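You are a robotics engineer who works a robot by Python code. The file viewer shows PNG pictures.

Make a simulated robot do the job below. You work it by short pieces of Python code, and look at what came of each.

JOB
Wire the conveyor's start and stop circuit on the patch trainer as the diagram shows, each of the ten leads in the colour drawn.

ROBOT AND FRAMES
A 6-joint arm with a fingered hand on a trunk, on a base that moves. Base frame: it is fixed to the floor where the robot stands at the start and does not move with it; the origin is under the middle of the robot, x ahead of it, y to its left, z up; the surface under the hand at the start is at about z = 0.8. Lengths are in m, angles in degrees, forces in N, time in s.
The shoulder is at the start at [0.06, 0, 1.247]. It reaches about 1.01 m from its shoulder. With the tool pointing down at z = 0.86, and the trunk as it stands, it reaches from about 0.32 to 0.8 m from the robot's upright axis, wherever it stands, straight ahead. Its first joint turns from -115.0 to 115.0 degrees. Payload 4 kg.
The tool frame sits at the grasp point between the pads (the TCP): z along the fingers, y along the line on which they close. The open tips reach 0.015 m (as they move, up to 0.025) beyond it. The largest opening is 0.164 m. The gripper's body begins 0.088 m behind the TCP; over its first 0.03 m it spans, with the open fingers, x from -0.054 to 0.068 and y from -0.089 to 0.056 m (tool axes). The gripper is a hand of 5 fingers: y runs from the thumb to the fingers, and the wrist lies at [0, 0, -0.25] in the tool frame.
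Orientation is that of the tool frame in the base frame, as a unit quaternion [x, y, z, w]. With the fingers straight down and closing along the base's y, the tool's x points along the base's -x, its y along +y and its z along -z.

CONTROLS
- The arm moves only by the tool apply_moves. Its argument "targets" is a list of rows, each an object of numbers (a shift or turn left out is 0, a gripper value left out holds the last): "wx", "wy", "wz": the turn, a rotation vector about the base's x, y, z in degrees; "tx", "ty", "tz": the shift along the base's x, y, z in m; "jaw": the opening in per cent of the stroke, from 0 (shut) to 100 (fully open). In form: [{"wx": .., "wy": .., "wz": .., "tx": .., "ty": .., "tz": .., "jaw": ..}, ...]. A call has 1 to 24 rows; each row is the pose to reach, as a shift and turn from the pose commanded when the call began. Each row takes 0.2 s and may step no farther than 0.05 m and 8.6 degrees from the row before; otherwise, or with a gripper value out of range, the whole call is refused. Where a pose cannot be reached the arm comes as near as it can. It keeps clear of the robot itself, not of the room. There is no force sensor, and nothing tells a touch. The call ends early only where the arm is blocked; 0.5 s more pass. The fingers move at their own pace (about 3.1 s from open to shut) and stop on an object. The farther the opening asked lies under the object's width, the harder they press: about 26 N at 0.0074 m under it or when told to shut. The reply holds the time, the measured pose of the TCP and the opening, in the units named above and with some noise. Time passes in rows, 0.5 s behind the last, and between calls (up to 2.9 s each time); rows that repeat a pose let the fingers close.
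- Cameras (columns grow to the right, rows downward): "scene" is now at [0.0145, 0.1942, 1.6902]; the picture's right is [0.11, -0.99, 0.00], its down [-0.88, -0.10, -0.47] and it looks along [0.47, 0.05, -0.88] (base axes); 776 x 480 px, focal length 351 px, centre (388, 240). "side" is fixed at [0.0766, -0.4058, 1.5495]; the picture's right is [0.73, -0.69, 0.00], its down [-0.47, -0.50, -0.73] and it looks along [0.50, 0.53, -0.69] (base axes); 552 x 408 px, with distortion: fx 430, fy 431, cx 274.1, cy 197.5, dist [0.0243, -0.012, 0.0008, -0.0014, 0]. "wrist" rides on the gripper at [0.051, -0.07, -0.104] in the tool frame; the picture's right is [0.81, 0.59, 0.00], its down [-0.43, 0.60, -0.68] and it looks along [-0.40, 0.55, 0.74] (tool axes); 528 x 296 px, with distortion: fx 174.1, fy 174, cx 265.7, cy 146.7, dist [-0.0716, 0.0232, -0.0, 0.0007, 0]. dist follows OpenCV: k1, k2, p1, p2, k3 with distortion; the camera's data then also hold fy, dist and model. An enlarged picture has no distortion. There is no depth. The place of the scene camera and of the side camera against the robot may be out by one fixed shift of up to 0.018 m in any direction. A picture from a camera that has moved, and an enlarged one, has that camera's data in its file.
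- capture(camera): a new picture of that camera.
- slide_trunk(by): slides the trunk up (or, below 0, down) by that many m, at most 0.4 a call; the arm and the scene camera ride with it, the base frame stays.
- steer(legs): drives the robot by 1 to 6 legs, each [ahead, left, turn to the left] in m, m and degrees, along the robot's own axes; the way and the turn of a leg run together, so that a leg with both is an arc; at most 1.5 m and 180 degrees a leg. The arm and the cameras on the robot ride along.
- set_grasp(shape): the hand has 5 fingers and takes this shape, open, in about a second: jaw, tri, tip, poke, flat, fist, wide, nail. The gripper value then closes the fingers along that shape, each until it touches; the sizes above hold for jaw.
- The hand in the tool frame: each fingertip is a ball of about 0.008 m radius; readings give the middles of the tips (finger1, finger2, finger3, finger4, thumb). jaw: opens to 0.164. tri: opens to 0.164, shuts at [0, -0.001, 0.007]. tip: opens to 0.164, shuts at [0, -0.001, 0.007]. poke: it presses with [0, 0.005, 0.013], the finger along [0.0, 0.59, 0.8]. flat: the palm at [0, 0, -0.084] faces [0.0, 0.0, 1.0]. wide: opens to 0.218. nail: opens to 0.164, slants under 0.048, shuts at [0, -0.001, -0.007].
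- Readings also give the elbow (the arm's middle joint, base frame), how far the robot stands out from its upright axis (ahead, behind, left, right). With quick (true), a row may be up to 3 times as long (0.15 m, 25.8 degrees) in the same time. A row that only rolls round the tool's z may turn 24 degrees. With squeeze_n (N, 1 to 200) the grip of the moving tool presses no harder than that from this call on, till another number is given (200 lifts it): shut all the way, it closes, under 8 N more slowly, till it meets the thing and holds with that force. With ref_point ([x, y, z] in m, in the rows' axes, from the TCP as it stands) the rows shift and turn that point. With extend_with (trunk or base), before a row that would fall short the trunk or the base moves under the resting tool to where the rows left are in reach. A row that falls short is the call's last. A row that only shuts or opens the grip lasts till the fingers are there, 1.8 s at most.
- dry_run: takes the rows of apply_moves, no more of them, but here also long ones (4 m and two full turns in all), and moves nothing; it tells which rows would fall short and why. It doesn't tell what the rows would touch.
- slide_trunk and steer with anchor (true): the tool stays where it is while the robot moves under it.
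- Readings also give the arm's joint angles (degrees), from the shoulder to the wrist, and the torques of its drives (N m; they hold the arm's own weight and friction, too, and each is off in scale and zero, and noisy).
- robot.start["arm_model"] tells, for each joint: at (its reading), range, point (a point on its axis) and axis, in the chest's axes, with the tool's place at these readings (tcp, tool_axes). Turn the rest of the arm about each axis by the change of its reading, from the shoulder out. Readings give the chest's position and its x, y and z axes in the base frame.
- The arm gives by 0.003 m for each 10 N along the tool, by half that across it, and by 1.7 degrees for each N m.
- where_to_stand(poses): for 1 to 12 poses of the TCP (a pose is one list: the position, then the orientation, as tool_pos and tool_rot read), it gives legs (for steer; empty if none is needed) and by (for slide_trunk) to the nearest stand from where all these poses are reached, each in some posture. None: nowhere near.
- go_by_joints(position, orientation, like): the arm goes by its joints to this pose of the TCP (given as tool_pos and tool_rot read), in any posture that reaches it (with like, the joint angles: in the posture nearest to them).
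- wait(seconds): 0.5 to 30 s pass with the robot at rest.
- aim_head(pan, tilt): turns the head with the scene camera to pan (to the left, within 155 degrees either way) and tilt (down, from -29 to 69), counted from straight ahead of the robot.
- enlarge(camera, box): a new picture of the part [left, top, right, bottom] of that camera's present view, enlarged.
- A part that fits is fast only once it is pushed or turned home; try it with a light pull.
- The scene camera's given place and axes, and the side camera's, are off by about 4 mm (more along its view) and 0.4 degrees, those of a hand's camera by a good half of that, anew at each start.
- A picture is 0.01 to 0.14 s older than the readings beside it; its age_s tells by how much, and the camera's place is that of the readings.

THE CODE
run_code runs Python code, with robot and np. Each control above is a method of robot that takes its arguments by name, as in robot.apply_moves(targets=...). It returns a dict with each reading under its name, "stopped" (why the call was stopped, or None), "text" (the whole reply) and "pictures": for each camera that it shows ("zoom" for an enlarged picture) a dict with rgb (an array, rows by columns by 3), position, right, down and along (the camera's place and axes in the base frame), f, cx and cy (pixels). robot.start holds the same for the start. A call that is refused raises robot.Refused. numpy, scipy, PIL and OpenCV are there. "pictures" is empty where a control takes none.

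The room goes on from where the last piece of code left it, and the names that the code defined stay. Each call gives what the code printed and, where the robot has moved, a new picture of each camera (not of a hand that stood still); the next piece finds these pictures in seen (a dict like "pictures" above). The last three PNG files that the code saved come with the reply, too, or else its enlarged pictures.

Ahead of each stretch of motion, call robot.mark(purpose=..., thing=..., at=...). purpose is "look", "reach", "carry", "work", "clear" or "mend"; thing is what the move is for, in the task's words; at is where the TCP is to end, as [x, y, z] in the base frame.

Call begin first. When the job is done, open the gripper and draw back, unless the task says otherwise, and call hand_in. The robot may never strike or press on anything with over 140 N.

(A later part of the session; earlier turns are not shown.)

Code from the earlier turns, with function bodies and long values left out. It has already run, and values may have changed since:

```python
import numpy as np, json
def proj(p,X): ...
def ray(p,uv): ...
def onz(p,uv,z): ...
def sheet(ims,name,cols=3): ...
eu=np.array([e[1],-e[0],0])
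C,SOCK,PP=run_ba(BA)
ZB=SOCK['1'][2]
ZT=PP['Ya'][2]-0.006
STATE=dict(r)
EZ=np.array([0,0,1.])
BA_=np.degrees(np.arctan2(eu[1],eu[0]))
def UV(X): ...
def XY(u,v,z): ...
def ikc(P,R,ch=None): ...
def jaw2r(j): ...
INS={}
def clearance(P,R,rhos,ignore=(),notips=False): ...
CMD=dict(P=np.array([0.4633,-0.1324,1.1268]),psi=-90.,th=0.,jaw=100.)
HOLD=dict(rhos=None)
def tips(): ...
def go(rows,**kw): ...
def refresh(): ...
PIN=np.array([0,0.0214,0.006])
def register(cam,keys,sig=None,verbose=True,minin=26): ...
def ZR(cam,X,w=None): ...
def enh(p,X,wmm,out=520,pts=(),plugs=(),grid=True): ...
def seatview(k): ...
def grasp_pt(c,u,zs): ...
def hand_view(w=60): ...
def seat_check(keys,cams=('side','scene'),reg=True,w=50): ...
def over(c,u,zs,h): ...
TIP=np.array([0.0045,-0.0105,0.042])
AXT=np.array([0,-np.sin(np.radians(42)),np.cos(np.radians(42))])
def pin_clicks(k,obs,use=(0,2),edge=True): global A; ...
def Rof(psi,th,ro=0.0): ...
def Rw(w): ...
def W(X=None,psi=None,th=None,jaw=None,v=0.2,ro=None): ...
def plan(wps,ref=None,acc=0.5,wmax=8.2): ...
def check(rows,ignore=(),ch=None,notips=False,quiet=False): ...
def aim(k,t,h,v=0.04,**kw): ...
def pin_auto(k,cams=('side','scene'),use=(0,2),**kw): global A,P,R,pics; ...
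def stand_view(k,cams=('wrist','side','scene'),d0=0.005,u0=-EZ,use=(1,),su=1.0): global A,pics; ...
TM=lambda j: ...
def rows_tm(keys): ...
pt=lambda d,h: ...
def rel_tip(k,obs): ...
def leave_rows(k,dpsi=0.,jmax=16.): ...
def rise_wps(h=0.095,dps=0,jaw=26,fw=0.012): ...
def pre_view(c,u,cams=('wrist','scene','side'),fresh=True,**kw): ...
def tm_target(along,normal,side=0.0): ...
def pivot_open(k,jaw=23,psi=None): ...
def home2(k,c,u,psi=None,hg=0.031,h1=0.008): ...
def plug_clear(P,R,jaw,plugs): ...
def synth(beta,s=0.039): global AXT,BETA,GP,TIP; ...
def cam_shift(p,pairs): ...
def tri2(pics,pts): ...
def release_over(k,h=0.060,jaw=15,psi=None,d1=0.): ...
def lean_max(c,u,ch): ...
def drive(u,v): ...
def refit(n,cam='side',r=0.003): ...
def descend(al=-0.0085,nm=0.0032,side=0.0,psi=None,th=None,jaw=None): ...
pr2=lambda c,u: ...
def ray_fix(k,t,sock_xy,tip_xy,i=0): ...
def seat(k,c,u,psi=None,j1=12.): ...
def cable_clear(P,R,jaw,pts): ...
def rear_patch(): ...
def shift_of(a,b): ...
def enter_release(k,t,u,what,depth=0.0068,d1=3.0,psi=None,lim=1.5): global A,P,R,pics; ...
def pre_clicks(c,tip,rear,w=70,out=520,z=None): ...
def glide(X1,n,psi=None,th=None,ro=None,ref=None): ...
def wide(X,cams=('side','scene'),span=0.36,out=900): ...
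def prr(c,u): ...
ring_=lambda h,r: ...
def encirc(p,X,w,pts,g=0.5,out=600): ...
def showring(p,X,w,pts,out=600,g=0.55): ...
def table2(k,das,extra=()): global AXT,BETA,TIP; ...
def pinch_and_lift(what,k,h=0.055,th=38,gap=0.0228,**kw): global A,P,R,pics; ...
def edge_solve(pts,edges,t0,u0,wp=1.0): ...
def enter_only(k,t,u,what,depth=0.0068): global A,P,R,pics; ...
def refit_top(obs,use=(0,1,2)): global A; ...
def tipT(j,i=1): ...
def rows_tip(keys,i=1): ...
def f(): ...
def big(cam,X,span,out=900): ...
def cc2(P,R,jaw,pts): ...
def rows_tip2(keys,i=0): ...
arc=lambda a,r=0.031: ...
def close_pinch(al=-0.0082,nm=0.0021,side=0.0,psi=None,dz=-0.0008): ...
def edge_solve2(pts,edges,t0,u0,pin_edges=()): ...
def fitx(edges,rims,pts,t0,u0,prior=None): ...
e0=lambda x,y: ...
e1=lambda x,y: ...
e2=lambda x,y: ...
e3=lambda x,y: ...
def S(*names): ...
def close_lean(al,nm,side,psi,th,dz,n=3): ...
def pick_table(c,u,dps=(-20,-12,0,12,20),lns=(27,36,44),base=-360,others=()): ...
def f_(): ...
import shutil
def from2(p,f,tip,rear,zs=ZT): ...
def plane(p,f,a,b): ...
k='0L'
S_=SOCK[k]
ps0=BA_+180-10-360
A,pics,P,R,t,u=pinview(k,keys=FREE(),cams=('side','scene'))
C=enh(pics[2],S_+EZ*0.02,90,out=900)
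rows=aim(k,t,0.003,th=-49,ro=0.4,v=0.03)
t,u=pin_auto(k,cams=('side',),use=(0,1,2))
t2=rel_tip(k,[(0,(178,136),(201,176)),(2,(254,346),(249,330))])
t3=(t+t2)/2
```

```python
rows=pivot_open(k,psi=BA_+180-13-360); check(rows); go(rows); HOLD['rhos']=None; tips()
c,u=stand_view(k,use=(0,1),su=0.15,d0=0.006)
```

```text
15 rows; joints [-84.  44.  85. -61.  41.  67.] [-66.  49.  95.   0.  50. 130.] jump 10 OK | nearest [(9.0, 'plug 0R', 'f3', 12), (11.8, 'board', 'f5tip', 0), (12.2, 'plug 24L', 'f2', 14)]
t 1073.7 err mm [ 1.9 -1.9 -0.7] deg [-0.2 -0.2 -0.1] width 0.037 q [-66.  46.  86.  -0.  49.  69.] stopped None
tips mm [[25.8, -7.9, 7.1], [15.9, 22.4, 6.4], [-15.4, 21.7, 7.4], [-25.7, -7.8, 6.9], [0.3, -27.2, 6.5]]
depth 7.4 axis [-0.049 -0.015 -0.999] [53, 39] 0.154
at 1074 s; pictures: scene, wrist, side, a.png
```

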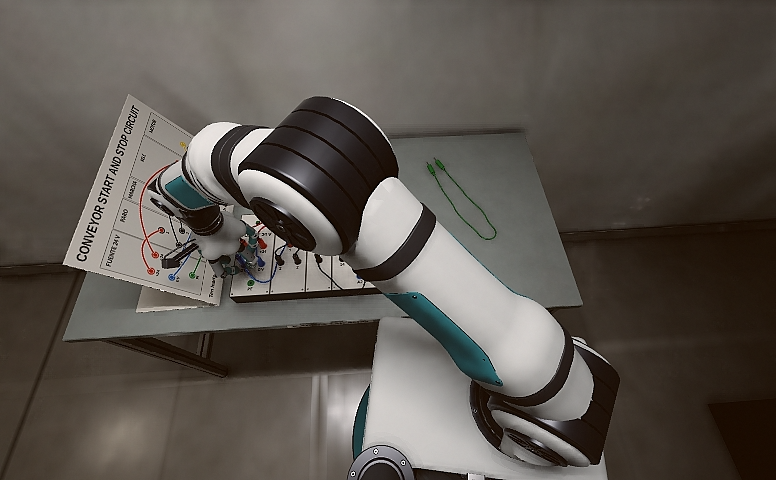

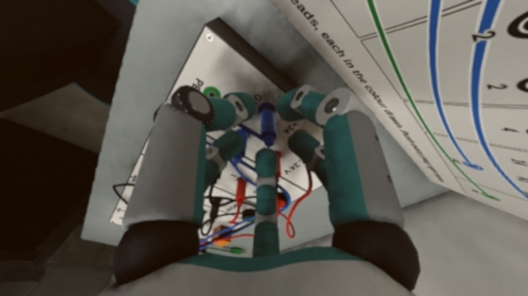

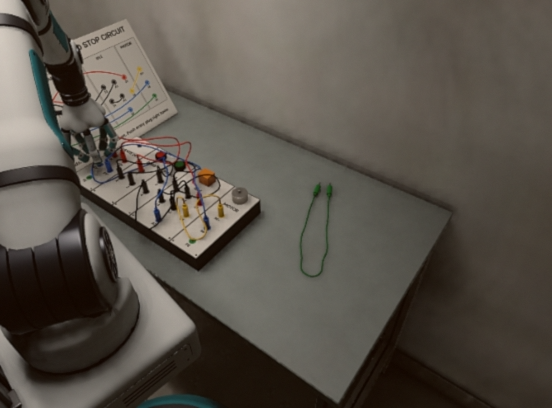

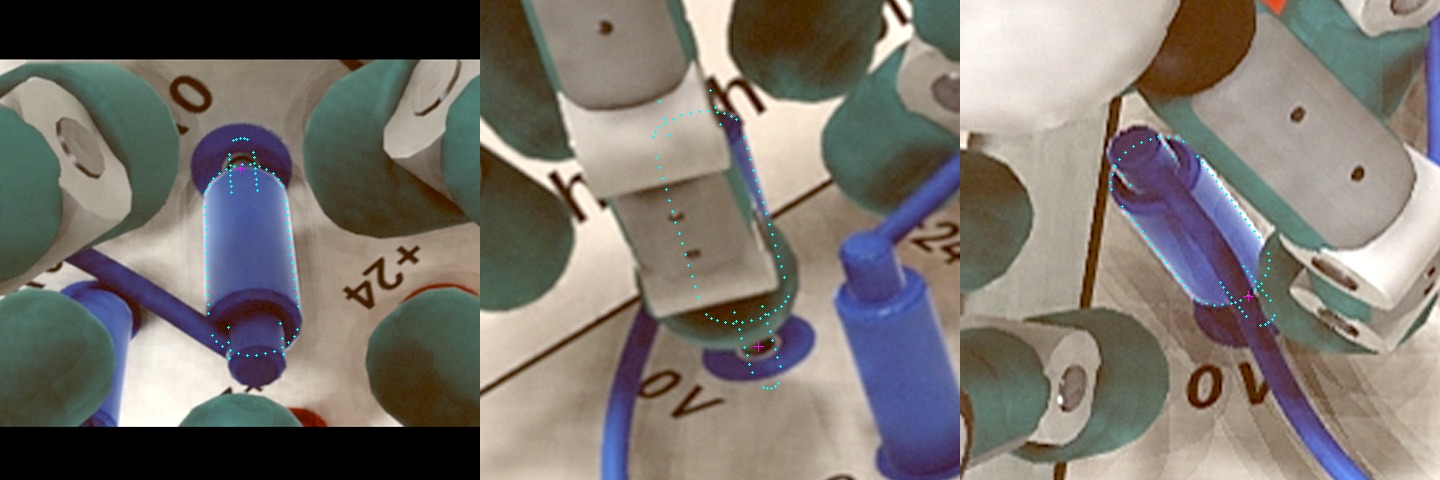

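```python
o1,n1=plane(pics[0],A[0][1],(235,350),(70,258))
st=[]
for xy in ((205,185),(240,235),(270,280),(300,335),(330,390),(360,435),(395,475)):
    o,d=ray(pics[2],A[2][1](xy)); X=o+d*((o1-o)@n1)/(d@n1); st.append(X); r=UV(X-S_)*1e3; print(np.round(r,1),round(np.hypot(*r[:2]),1),round(np.degrees(np.arctan2(r[1],r[0]))), np.round((proj(pics[1],X)[0]-A[1][1]((0,0)))/(A[1][1]((1,0))-A[1][1]((0,0)))[0]))
```

```text
[-1.4 -2.9 41.2] 3.2 -116 [203. 136.]
[-7.3 -6.8 36.2] 9.9 -137 [196. 193.]
[-12.6 -10.1  32. ] 16.2 -141 [188. 244.]
[-19.5 -13.7  27.7] 23.9 -145 [172. 301.]
[-26.5 -17.3  23.4] 31.6 -147 [156. 359.]
[-31.9 -20.7  19.1] 38.0 -147 [148. 411.]
[-36.3 -24.5  14.1] 43.8 -146 [149. 464.]
at 1074 s; pictures: none, as the robot has not moved
```

```python
rows=home2(k,c,u,psi=CMD['psi']+4,hg=0.028,h1=0.0055); check(rows); robot.mark(purpose='work',thing='push the blue plug home in the left 0 V socket',at=[float(x) for x in rows[-1]['P']]); go(rows,squeeze_n=200); tips(); _=seatview(k)
wide(XY(0.45,0.35,ZB),span=0.4)
```

```text
12 rows; joints [-66.  47.  85.   0.  46.  65.] [-66.  49.  85.   0.  48.  67.] jump 2 OK | nearest [(-3.8, 'board', 'f1tip', 11), (4.9, 'plug 0R', 'f4', 11), (8.9, 'plug 24R', 'f3', 11)]
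t 1076.9 err mm [ 0.5 -1.7  8. ] deg [ 0.  -0.3 -0.1] width 0.0146 q [-67.  48.  85.  -0.  46.  65.] stopped None
tips mm [[9.9, -2.8, 2.0], [8.1, 10.9, 3.9], [-9.3, 9.2, 3.0], [-9.5, -3.4, 2.0], [-0.3, -8.2, 5.1]]
tips over socket [[-3.3, 11.3, 18.9], [10.0, 7.3, 17.1], [5.5, -9.6, 17.9], [-7.0, -7.8, 18.9], [-10.2, 2.0, 15.8]]
at 1077 s; pictures: scene, wrist, side, a.png, w.png
```

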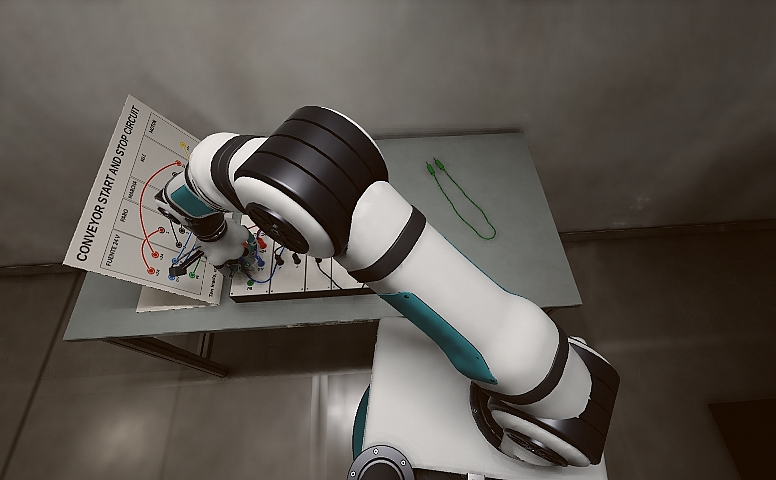

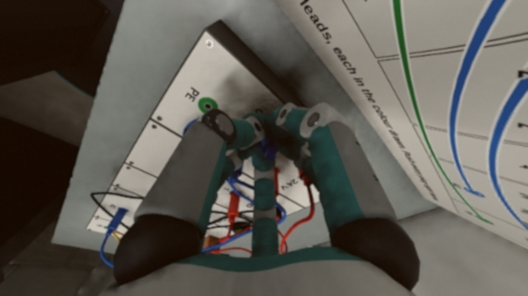

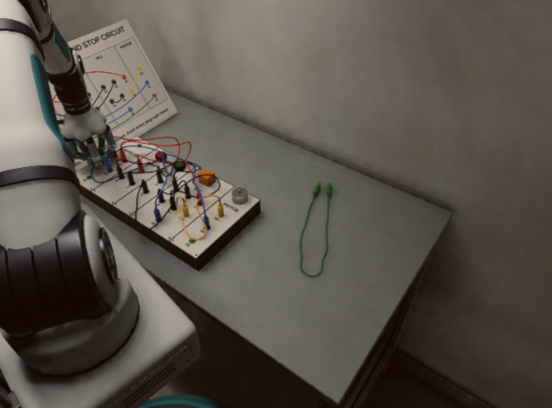

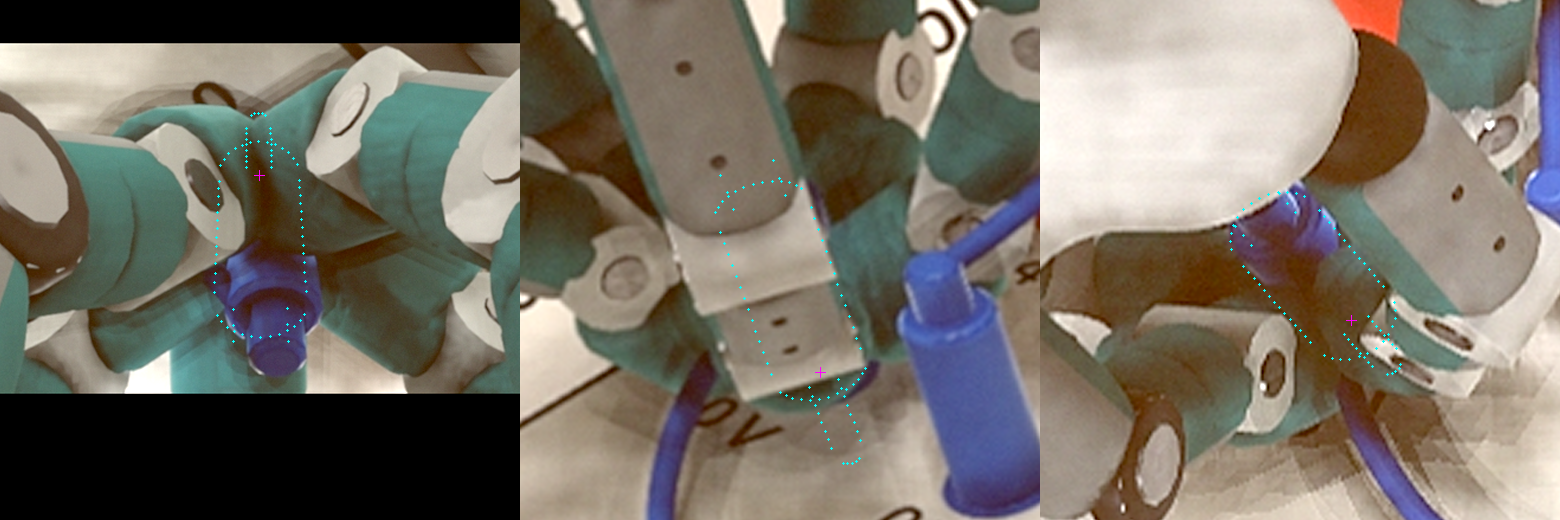

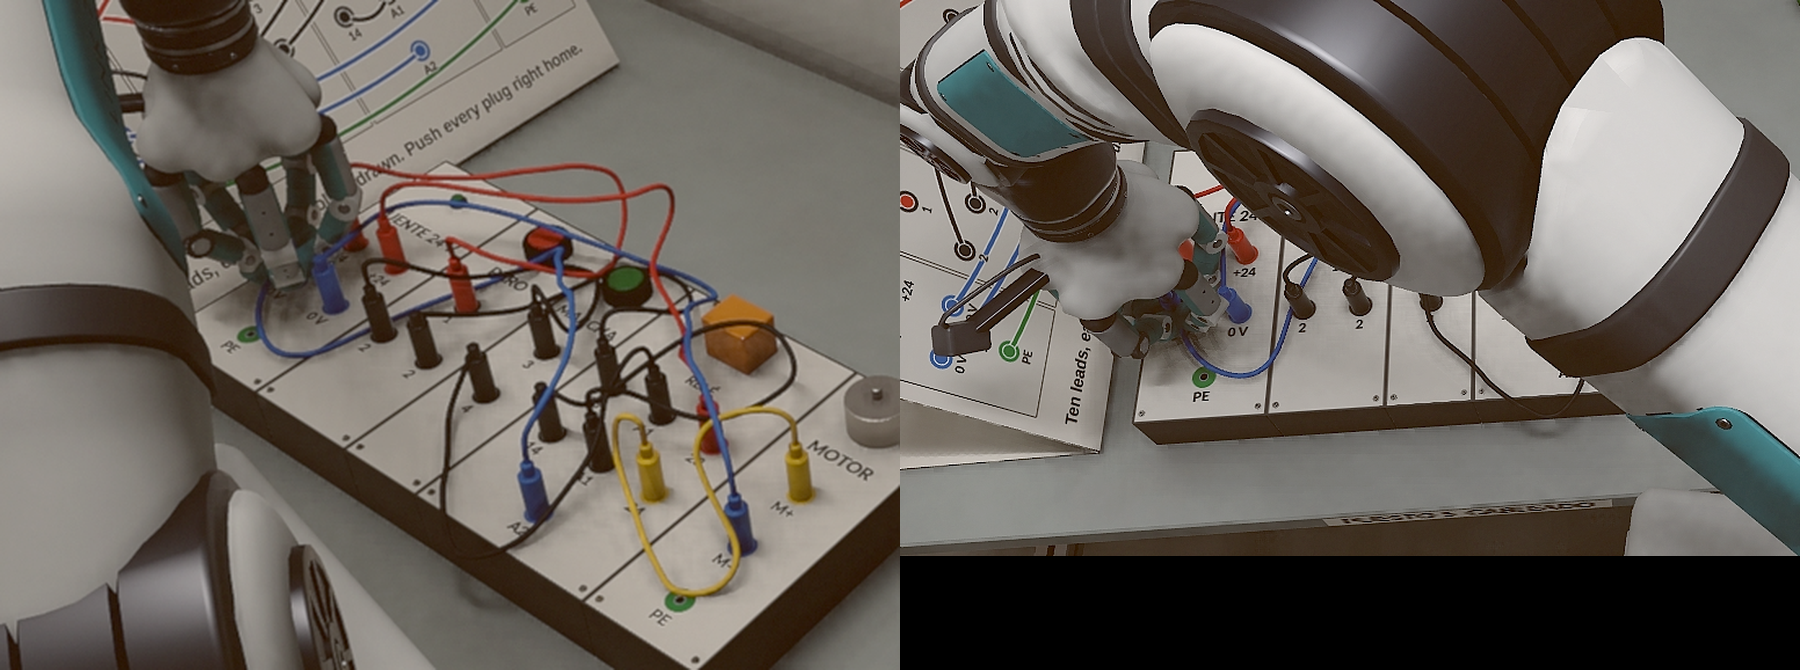

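```python
r1=leave_rows(k,0,16); r1=r1+[dict(r1[-1],P=r1[-1]['P']+EZ*0.012,jaw=20.)]
robot.mark(purpose='clear',thing='blue plug in the left 0 V socket',at=[float(x) for x in r1[-1]['P']]); go(r1); tips()
refresh()
for cam in ('side','scene'): register(cam,['PEL','PER'],verbose=True)
seat_check(['0L','0R'],reg=False); shutil.copy('a.png','b.png')
Xc=XY(0.70,-0.035,ZT+0.005); p_=ZR('side',Xc); B=enh(p_,Xc,130,out=900); p2_=ZR('scene',Xc); C=enh(p2_,Xc,130,out=900); sheet([B[0],C[0]],'a.png',2)
```

```text
t 1078.9 err mm [ 0.9 -2.5 -1.6] deg [-0.2  0.1 -0.1] width 0.034 q [-66.  47.  86.  -0.  48.  65.] stopped None
tips mm [[23.4, -7.5, 7.0], [13.8, 19.1, 5.9], [-16.5, 23.0, 6.2], [-22.9, -6.7, 6.9], [0.6, -24.8, 6.8]]
side PEL(0.0,0.0|7.8,34) PER(0.0,-0.1|8.0,38)
 -> [-0.03 -0.01  0.01  0.    0.    0.  ] rms 0.13
scene PEL(0.0,0.2|8.0,39)
 -> [ 0.04  0.01  0.01  0.   -0.01  0.  ] rms 0.01
at 1079 s; pictures: scene, wrist, side, b.png, a.png
```

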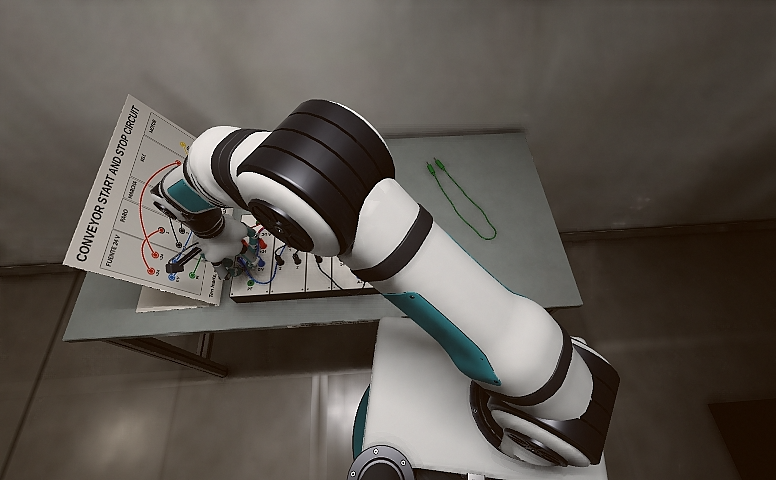

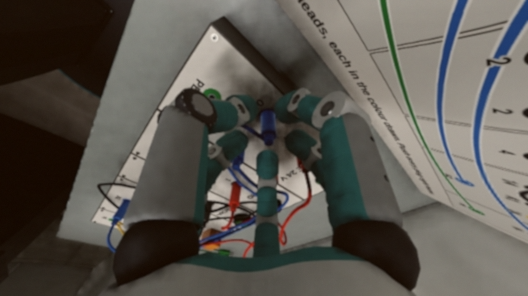

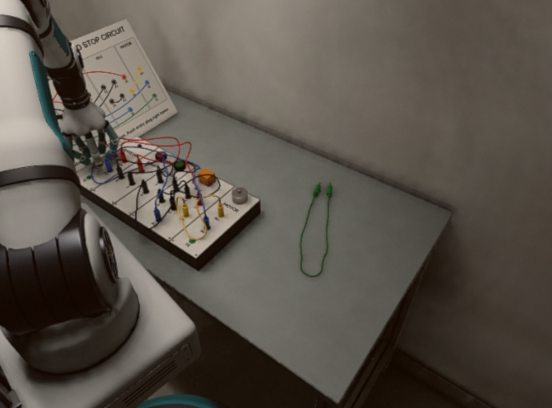

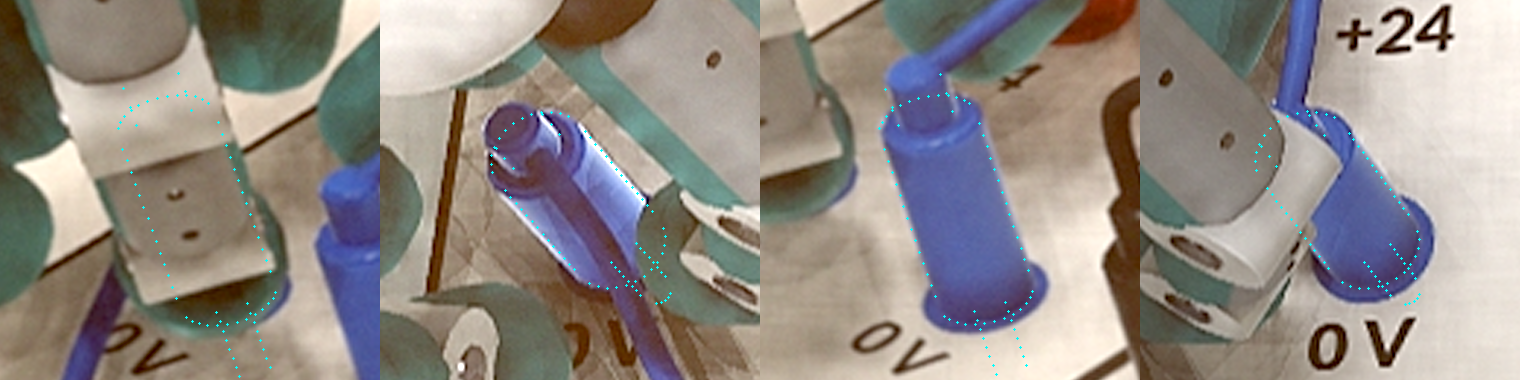

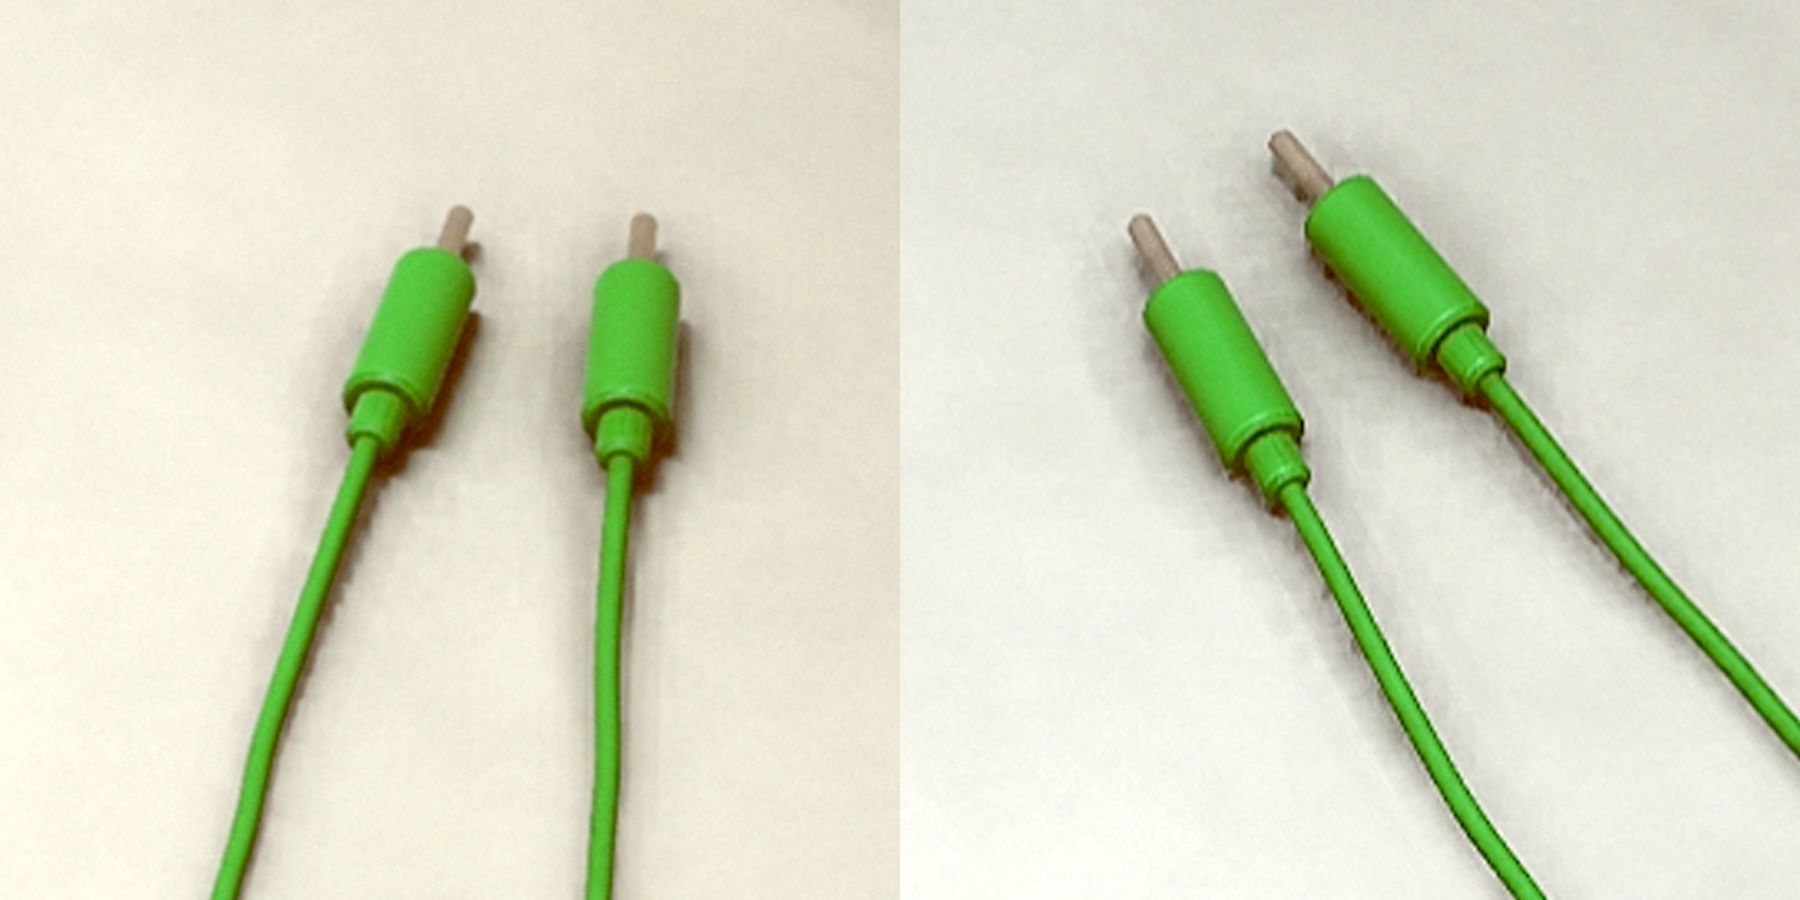

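```python
cga,uga=from2(p_,B[1],(460,213),(367,440)); from2(p2_,C[1],(239,220),(390,490))
cgb,ugb=from2(p_,B[1],(644,219),(620,457)); from2(p2_,C[1],(380,137),(588,378))
cabGb=[onz(p_,B[1](xy),ZT+h) for xy,h in (((620,457),0.006),((610,600),0.004),((607,750),0.002),((600,890),0.002))]
g=grasp_pt(cga,uga,ZT); hdG=np.degrees(np.arctan2(uga[1],uga[0]))-BA_
for dp in (-12,-6,0,6):
    R_=Rof(hdG+BA_+dp,38); o=[]
    for j in (22,16,10):
        P_=g+EZ*0.003-R_@TM(j); o.append((j,round(cc2(P_,R_,j,[cgb-ugb*0.0145,cgb+ugb*0.0145])[0]-4.25,1),cc2(P_,R_,j,cabGb)))
    print(dp,o,np.round(ikc(P_,R_)),clearance(P_,R_,[jaw2r(22)]*5,ignore=('table',))[0])
table2('PER',[-85,-75,-65,-55,-45,85,95],extra=('0L',)); table2('PEL',[-50,-40,-30,-20,-10,0,10,20],extra=('0L','PER'))
```

```text
[ 0.7151 -0.0182  0.8035] 17.0 len 52.5
[ 0.7144 -0.0186  0.8035] 16.8 len 53.7
[ 0.7321 -0.046   0.8035] 27.0 len 52.5
[ 0.7311 -0.0464  0.8035] 27.0 len 53.1
-12 [(22, 6.3, (10.9, 'f2tip')), (16, 5.3, (13.4, 'f2')), (10, 6.2, (15.8, 'f2'))] [-11.  46.   0. 111. 169.  15.   7.] (np.float64(67.4), 'board', 'palm')
-6 [(22, 5.7, (9.9, 'f2')), (16, 5.8, (12.3, 'f2')), (10, 6.8, (14.6, 'f2'))] [ -9.  47.   0. 110. 152.  16.  18.] (np.float64(72.8), 'board', 'palm')
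0 [(22, 5.2, (8.9, 'f2')), (16, 6.7, (11.0, 'f2')), (10, 7.6, (12.4, 'f2'))] [ -7.  47.   0. 109. 135.  18.  27.] (np.float64(78.5), 'board', 'f3')
6 [(22, 4.4, (7.7, 'f2')), (16, 6.8, (9.0, 'f2')), (10, 8.6, (9.8, 'f2'))] [ -6.  47.   0. 108. 121.  20.  35.] (np.float64(83.3), 'board', 'f3')
== PER with ('0L',)
-85 [(-7.2, 'plug 14', 'cam'), (-1.4, 'plug A2', 'f5'), (-1.2, 'plug 24', 'f1')] 8.2 [[121, -36, 63, 163], [130, -33, 49, 155], [138, -24, 35, 139], [143, 0, 25, 105]]
-75 [(2.8, 'plug 24', 'f1'), (6.6, 'board', 'f5'), (12.1, 'plug 14', 'cam')] 13.4 [[125, -42, 60, 163], [134, -39, 45, 153], [140, -28, 33, 134], [142, 0, 25, 95]]
-65 [(6.6, 'board', 'f5'), (12.5, 'plug 24', 'f1'), (20.7, 'plug A2', 'f1')] 11.2 [[130, -50, 56, 164], [137, -46, 42, 152], [141, -32, 30, 128], [142, 0, 25, 85]]
-55 [(7.7, 'board', 'f5'), (18.6, 'plug A2', 'f1'), (23.7, 'plug 24', 'f1')] 6.4 [[136, -58, 53, 166], [141, -54, 39, 151], [143, -36, 27, 122], [141, 0, 26, 75]]
-45 [(7.9, 'board', 'f5tip'), (20.9, 'plug A2', 'f1'), (27.9, 'plug M-', 'f2tip')] 2.9 [[141, -68, 50, 169], [145, -63, 35, 152], [145, -40, 24, 116], [141, 0, 26, 65]]
85 [(7.9, 'board', 'f5tip'), (20.0, 'plug M-', 'f3'), (59.5, 'plug M+', 'f4')] 8.2 [[145, 77, 49, -173], [148, 72, 33, -153], [146, 43, 22, -112], [141, 0, 26, -59]]
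95 [(7.9, 'board', 'f5tip'), (18.5, 'plug M-', 'f3'), (48.3, 'plug M+', 'f4')] 4.1 [[139, 66, 51, -169], [144, 61, 36, -152], [144, 39, 25, -118], [141, 0, 26, -69]]
== PEL with ('0L', 'PER')
-50 [(-9.9, 'card', 'cam'), (7.9, 'board', 'f5'), (26.5, 'plug 0L', 'f2')] 6.2 [[69, -37, 82, 142], [81, -29, 67, 137], [90, -18, 54, 126], [97, 0, 44, 107]]
-40 [(7.9, 'board', 'f5tip'), (14.4, 'card', 'cam'), (28.4, 'plug 0L', 'f2')] 9.5 [[78, -43, 75, 140], [87, -33, 61, 132], [93, -20, 51, 118], [96, 0, 45, 97]]
-30 [(7.9, 'board', 'f5tip'), (30.4, 'plug 0L', 'f2tip'), (36.5, 'card', 'cam')] 8.7 [[86, -49, 68, 139], [92, -38, 56, 128], [95, -21, 47, 110], [95, 0, 45, 87]]
-20 [(7.9, 'board', 'f5tip'), (32.2, 'plug 0L', 'f2tip'), (39.6, 'plug 0R', 'f3tip')] 5.8 [[94, -56, 61, 139], [97, -43, 50, 124], [97, -23, 44, 101], [95, 0, 45, 77]]
-10 [(7.9, 'board', 'f5tip'), (34.1, 'plug 0L', 'f2tip'), (37.7, 'plug 0R', 'f3tip')] 5.3 [[102, -65, 54, 140], [102, -49, 43, 120], [100, -24, 40, 92], [94, 0, 46, 67]]
0 [(7.9, 'board', 'f5tip'), (35.7, 'plug 0R', 'f3tip'), (36.1, 'plug 0L', 'f2tip')] 7.2 [[108, -76, 48, 142], [107, -55, 37, 117], [102, -24, 36, 83], [93, 0, 46, 57]]
10 [(7.9, 'board', 'f5tip'), (33.6, 'plug 0R', 'f3tip'), (38.0, 'plug 0L', 'f2tip')] 5.2 [[115, -89, 43, 146], [111, -62, 31, 114], [103, -24, 33, 72], [93, 0, 46, 47]]
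20 [(7.9, 'board', 'f5tip'), (31.6, 'plug 0R', 'f3tip'), (39.8, 'plug 0L', 'f2tip')] 5.8 [[120, -104, 39, 152], [115, -70, 25, 112], [105, -22, 29, 61], [92, 0, 46, 37]]
at 1079 s; pictures: none, as the robot has not moved
```

```python
c,u=cga+XY(-0.0003,-0.0002,0),uga; ps=hdG+BA_-360
w=rise_wps(h=0.13,jaw=22,fw=0); w[0]['X']=w[0]['X']+EZ*0.01
rows=plan(w+[W(XY(0.52,0.29,ZB+0.16),psi=-235,th=10,v=0.24),W(XY(0.64,0.08,ZB+0.10),psi=-300,th=28,v=0.24),W(over(c,u,ZT,0.028),psi=ps,th=38,v=0.15)]); print(check(rows))
for w in rows[::2]+rows[-1:]:
    q=ikc(w['P'],Rw(w)); print(np.round((UV(w['P']+Rw(w)@PIN)-[0,0,ZB])*1e3),round(w['psi']),round(w['th']),round(w['jaw']),np.round(q[3:]).astype(int),clearance(w['P'],Rw(w),[jaw2r(w['jaw'])]*5)[0])
```

```text
26 rows; joints [-66.  24.  85.   0.  15.  36.] [ -8.  45. 112. 127.  59. 100.] jump 19 OK | nearest [(11.9, 'plug 0R', 'f4tip', 0), (18.2, 'plug 24L', 'f2', 0), (24.8, 'table', 'f2tip', 25)]
True
[446. 464.  43.] -179 0 20 [85  0 49 65] (np.float64(11.9), 'plug 0R', 'f4tip')
[446. 464.  93.] -179 0 21 [85  0 54 65] (np.float64(50.2), 'plug 0R', 'f4tip')
[453. 447. 142.] -184 1 22 [86  1 58 68] (np.float64(96.7), 'plug 0R', 'f4tip')
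[473. 398. 153.] -200 4 22 [90  4 58 77] (np.float64(106.9), 'plug 24R', 'f2tip')
[493. 349. 158.] -216 6 22 [95  8 57 85] (np.float64(113.1), 'plug 1', 'f3tip')
[516. 299. 160.] -232 9 22 [99 12 54 92] (np.float64(116.0), 'plug 3', 'f3tip')
[541. 249. 157.] -248 13 22 [102  16  51  96] (np.float64(119.1), 'relay', 'f3tip')
[569. 198. 146.] -263 17 22 [106  22  45  99] (np.float64(104.2), 'relay', 'f3tip')
[599. 147. 130.] -279 22 22 [109  30  39 100] (np.float64(95.5), 'relay', 'f3tip')
[629.  97. 109.] -295 26 22 [111  40  31  99] (np.float64(90.8), 'motor', 'f3tip')
[658.  53.  79.] -309 31 22 [112  56  23  92] (np.float64(81.4), 'motor', 'f3')
[681.  18.  37.] -320 34 22 [112  82  17  72] (np.float64(73.4), 'board', 'f3')
[703. -14.  -4.] -331 37 22 [110 120  15  42] (np.float64(31.9), 'table', 'f2tip')
[708. -21. -11.] -333 38 22 [109 127  15  36] (np.float64(24.8), 'table', 'f2tip')
at 1079 s; pictures: none, as the robot has not moved
```

```python
go(rows[:4],squeeze_n=10); INS['0L']=1
robot.mark(purpose='reach',thing='green lead, first plug',at=[float(x) for x in rows[-1]['P']]); go(rows[4:])
seat_check(['0L','0R','24L','A2'],reg=False); 
refresh(); seat_check(['0L','0R','24L','A2'],reg=False); shutil.copy('a.png','b.png')
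c2,u2=pre_view(c,u,fresh=False,ry=2,cams=('wrist','scene')); wide(XY(0.45,0.25,ZB),span=0.6)
```

```text
t 1080.2 err mm [ 0.8 -1.  -0. ] deg [-0.2 -0.  -0.1] width 0.0352 q [-66.  38.  85.  -0.  57.  65.] stopped None
t 1085.0 err mm [ 1.6 -1.5 -0.8] deg [0.1 0.3 0.2] width 0.0352 q [ -8.  43. 109. 124.  15.  39.] stopped None
true-cmd [ 0.1 -1.  -0.2] plug moved [-0.9  1.   0. ] 0.0 score 4.43 | tips along/left/normal [[-7.4, -17.0, 27.6], [-6.5, 12.7, 27.5]] heights [33.6 33.5]
at 1085 s; pictures: scene, wrist, side, b.png, a.png, w.png
```

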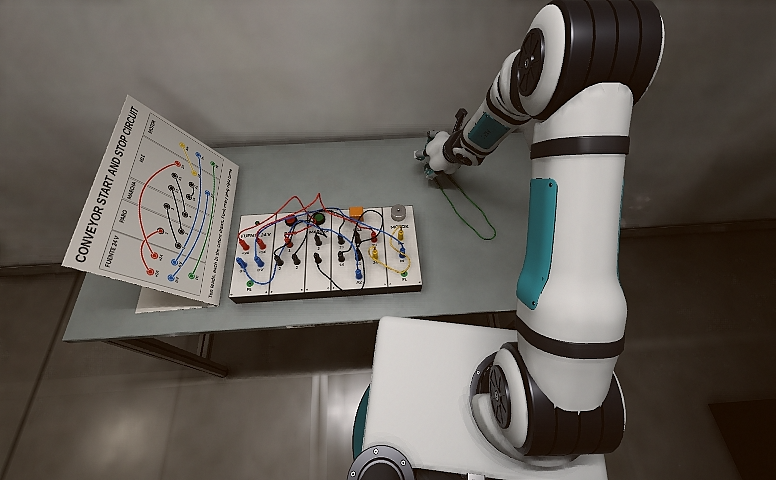

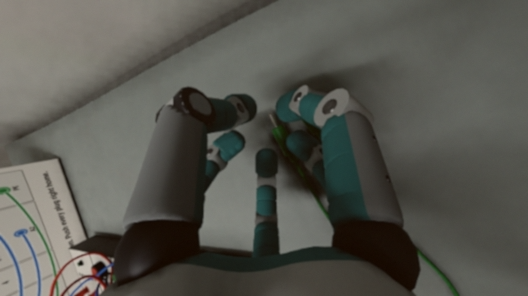

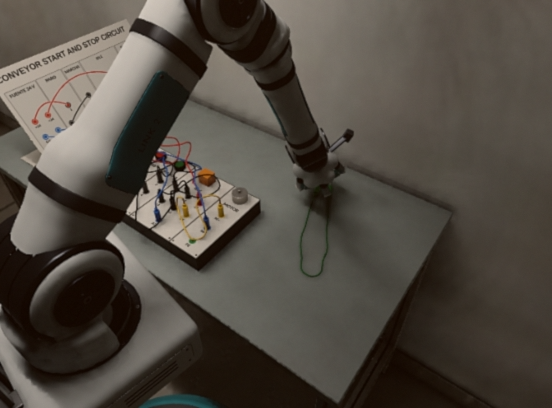

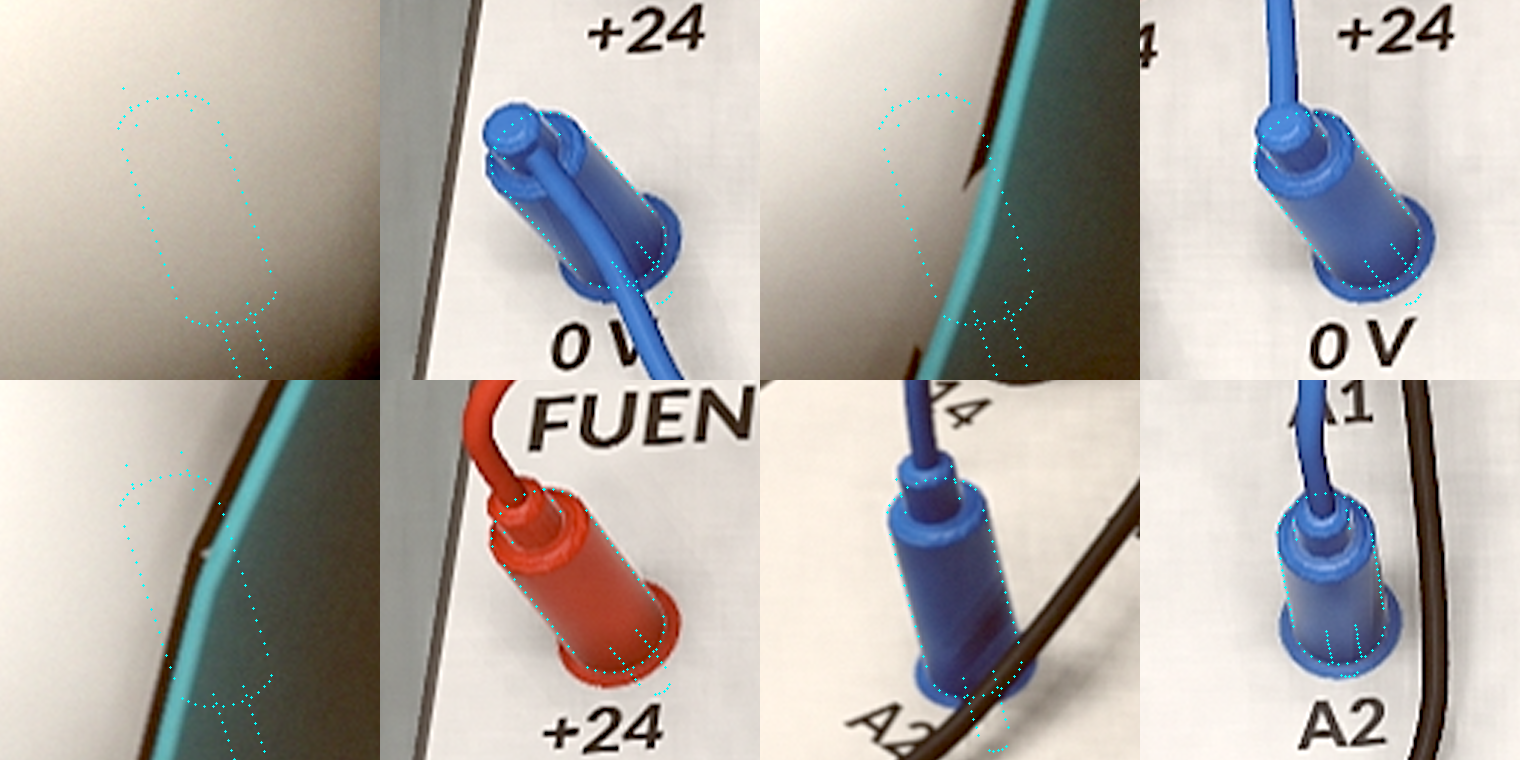

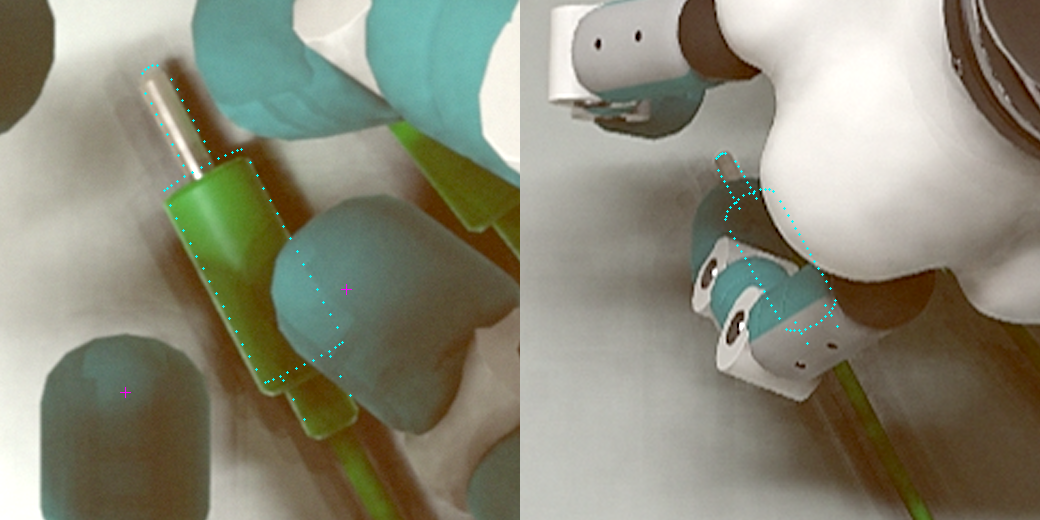

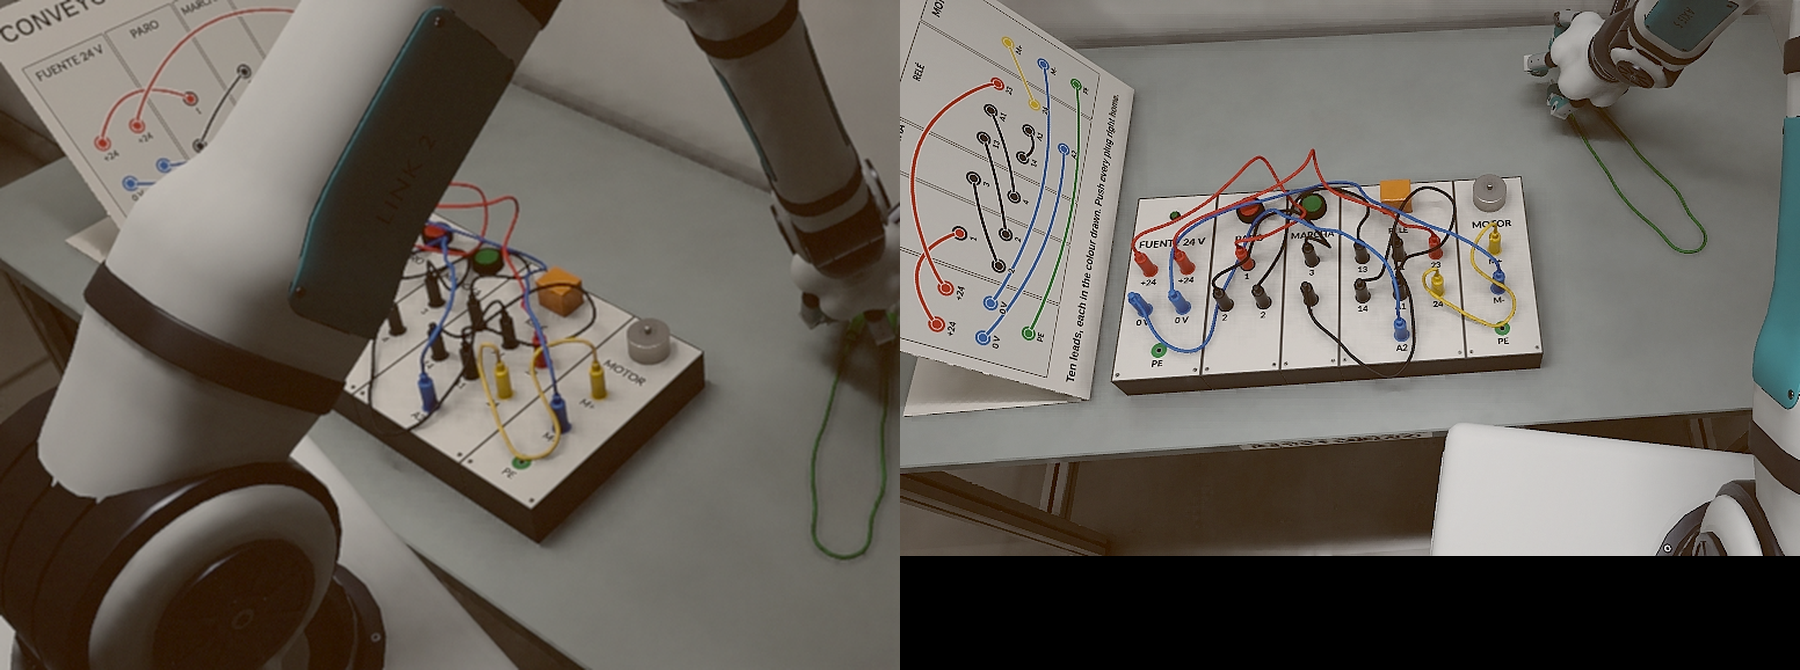

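```python
ps_=[ZR('side',SOCK['PER']+EZ*0.01),ZR('scene',SOCK['PER']+EZ*0.01),ZR('scene',SOCK['PEL']+EZ*0.01)]
Z3=[enh(p,SOCK[k_]+EZ*0.003+eu*0.01,70,out=620,pts=[SOCK[k_]]) for p,k_ in zip(ps_,('PER','PER','PEL'))]; sheet([z[0] for z in Z3],'a.png')
```

```text
at 1085 s; pictures: a.png
```

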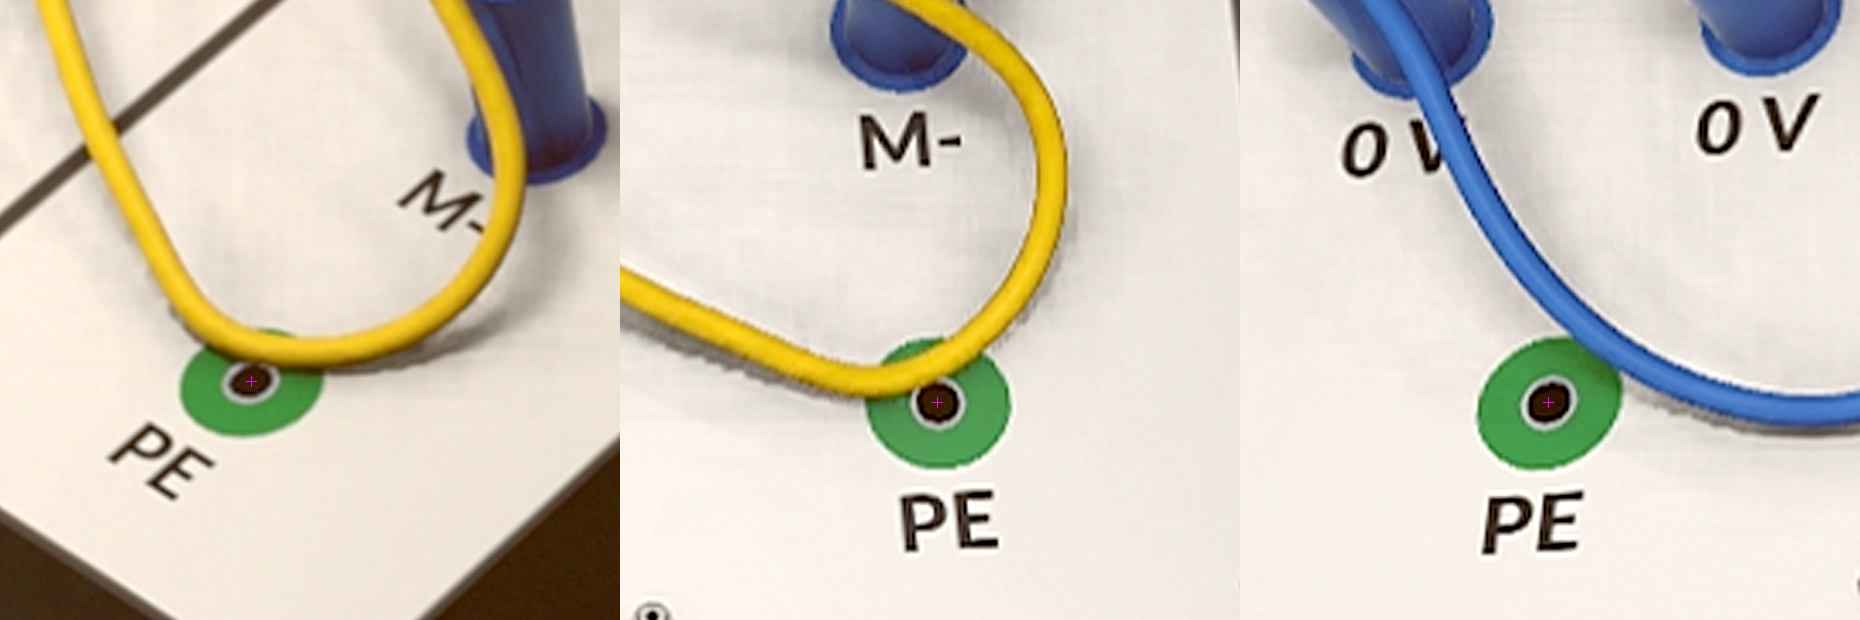

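```python
k='PER'; S_=SOCK[k]
rows=descend(al=-0.0098,nm=0.0036,side=-0.0003); print(check(rows)); go(rows); tips(); c2,u2=pre_view(c2,u2,ry=2,cams=('wrist','scene'))
```

```text
4 rows; joints [ -8.  44. 109. 130.  16.  29.] [ -8.  46. 110. 134.  17.  33.] jump 6 OK | nearest [(0.8, 'table', 'f2tip', 3), (80.2, 'board', 'f3', 3), (101.6, 'motor', 'palm', 3)]
True
t 1086.8 err mm [ 0.9 -2.6 -1.6] deg [0.  0.4 0.2] width 0.0352 q [ -8.  46. 109. 132.  16.  31.] stopped None
tips mm [[24.7, -7.9, 6.3], [14.8, 21.2, 6.1], [-14.9, 20.6, 6.9], [-25.2, -7.9, 7.3], [-0.3, -26.1, 6.6]]
true-cmd [-0.2 -0.4  0.9] plug moved [-0.7  1.3  0. ] 0.5 score 4.58 | tips along/left/normal [[-10.3, -15.8, 4.8], [-9.1, 13.8, 4.6]] heights [10.8 10.6]
at 1087 s; pictures: scene, wrist, side, a.png
```

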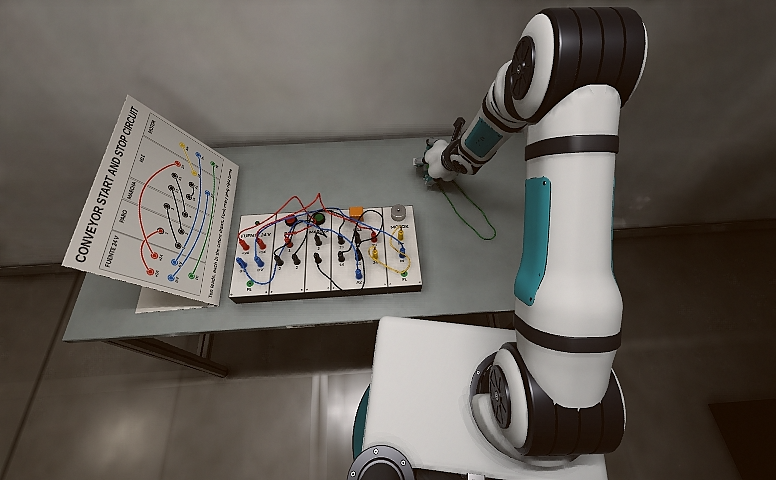

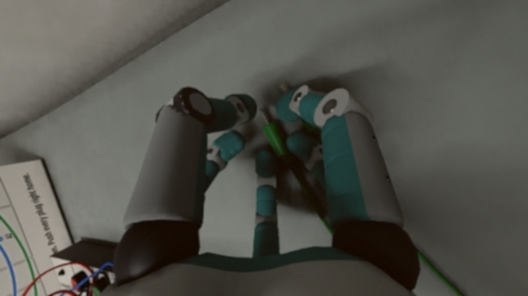

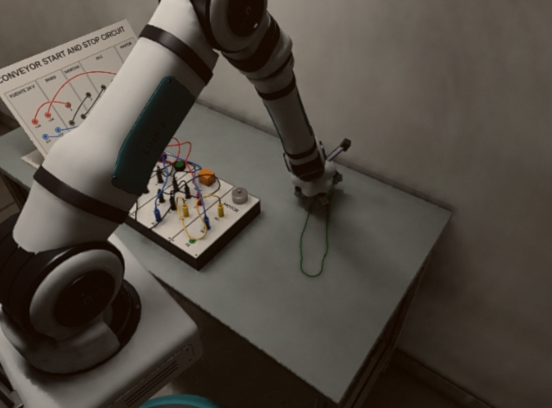

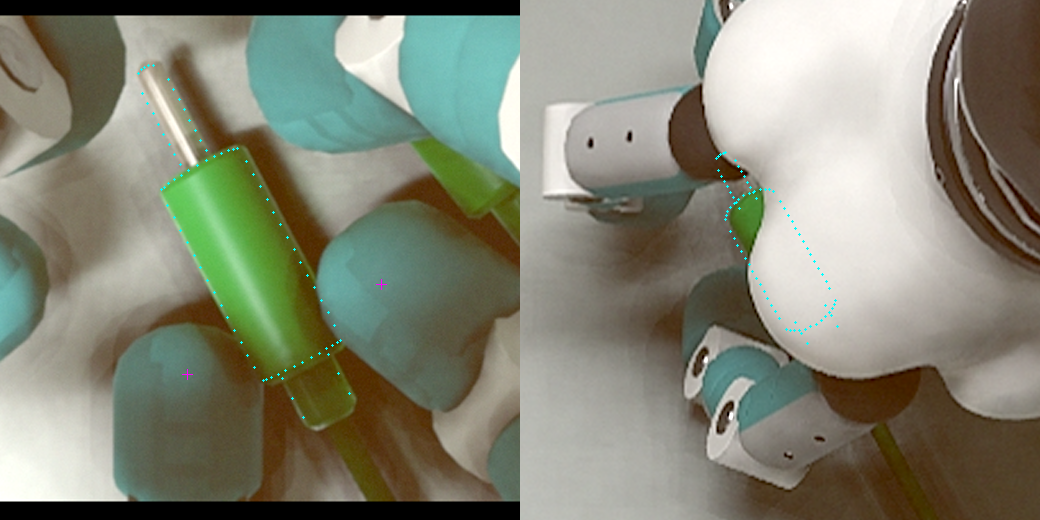

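```python
X0=tm_target(-0.0092,0.0029,-0.0003); dz=-0.0008
rows=rows_tm([(X0+EZ*0.0004,None,None,18,1),(X0,None,None,12,2),(X0+EZ*dz*0.5,None,None,12,1),(X0+EZ*dz,None,None,5,1),(X0+EZ*dz,None,None,5,1)])
print(check(rows)); go(rows,squeeze_n=10); T=tips(); print('gap',T[1][0]-T[2][0]); A,pics,P,R=hand_view()
```

```text
6 rows; joints [ -8.  47. 109. 135.  17.  25.] [ -8.  47. 110. 138.  18.  28.] jump 3 OK | nearest [(-1.8, 'table', 'f2tip', 4), (74.8, 'board', 'palm', 4), (97.0, 'motor', 'palm', 4)]
True
t 1088.5 err mm [ 1.1 -1.5 -0.7] deg [0.1 0.3 0.2] width 0.0228 q [ -8.  47. 110. 135.  18.  27.] stopped None
tips mm [[7.3, -3.3, 1.2], [12.4, 9.0, 4.0], [-10.4, 8.4, 3.9], [-8.4, -2.9, 1.3], [0.1, -11.4, 2.7]]
gap 0.0228
at 1089 s; pictures: scene, wrist, side, a.png
```

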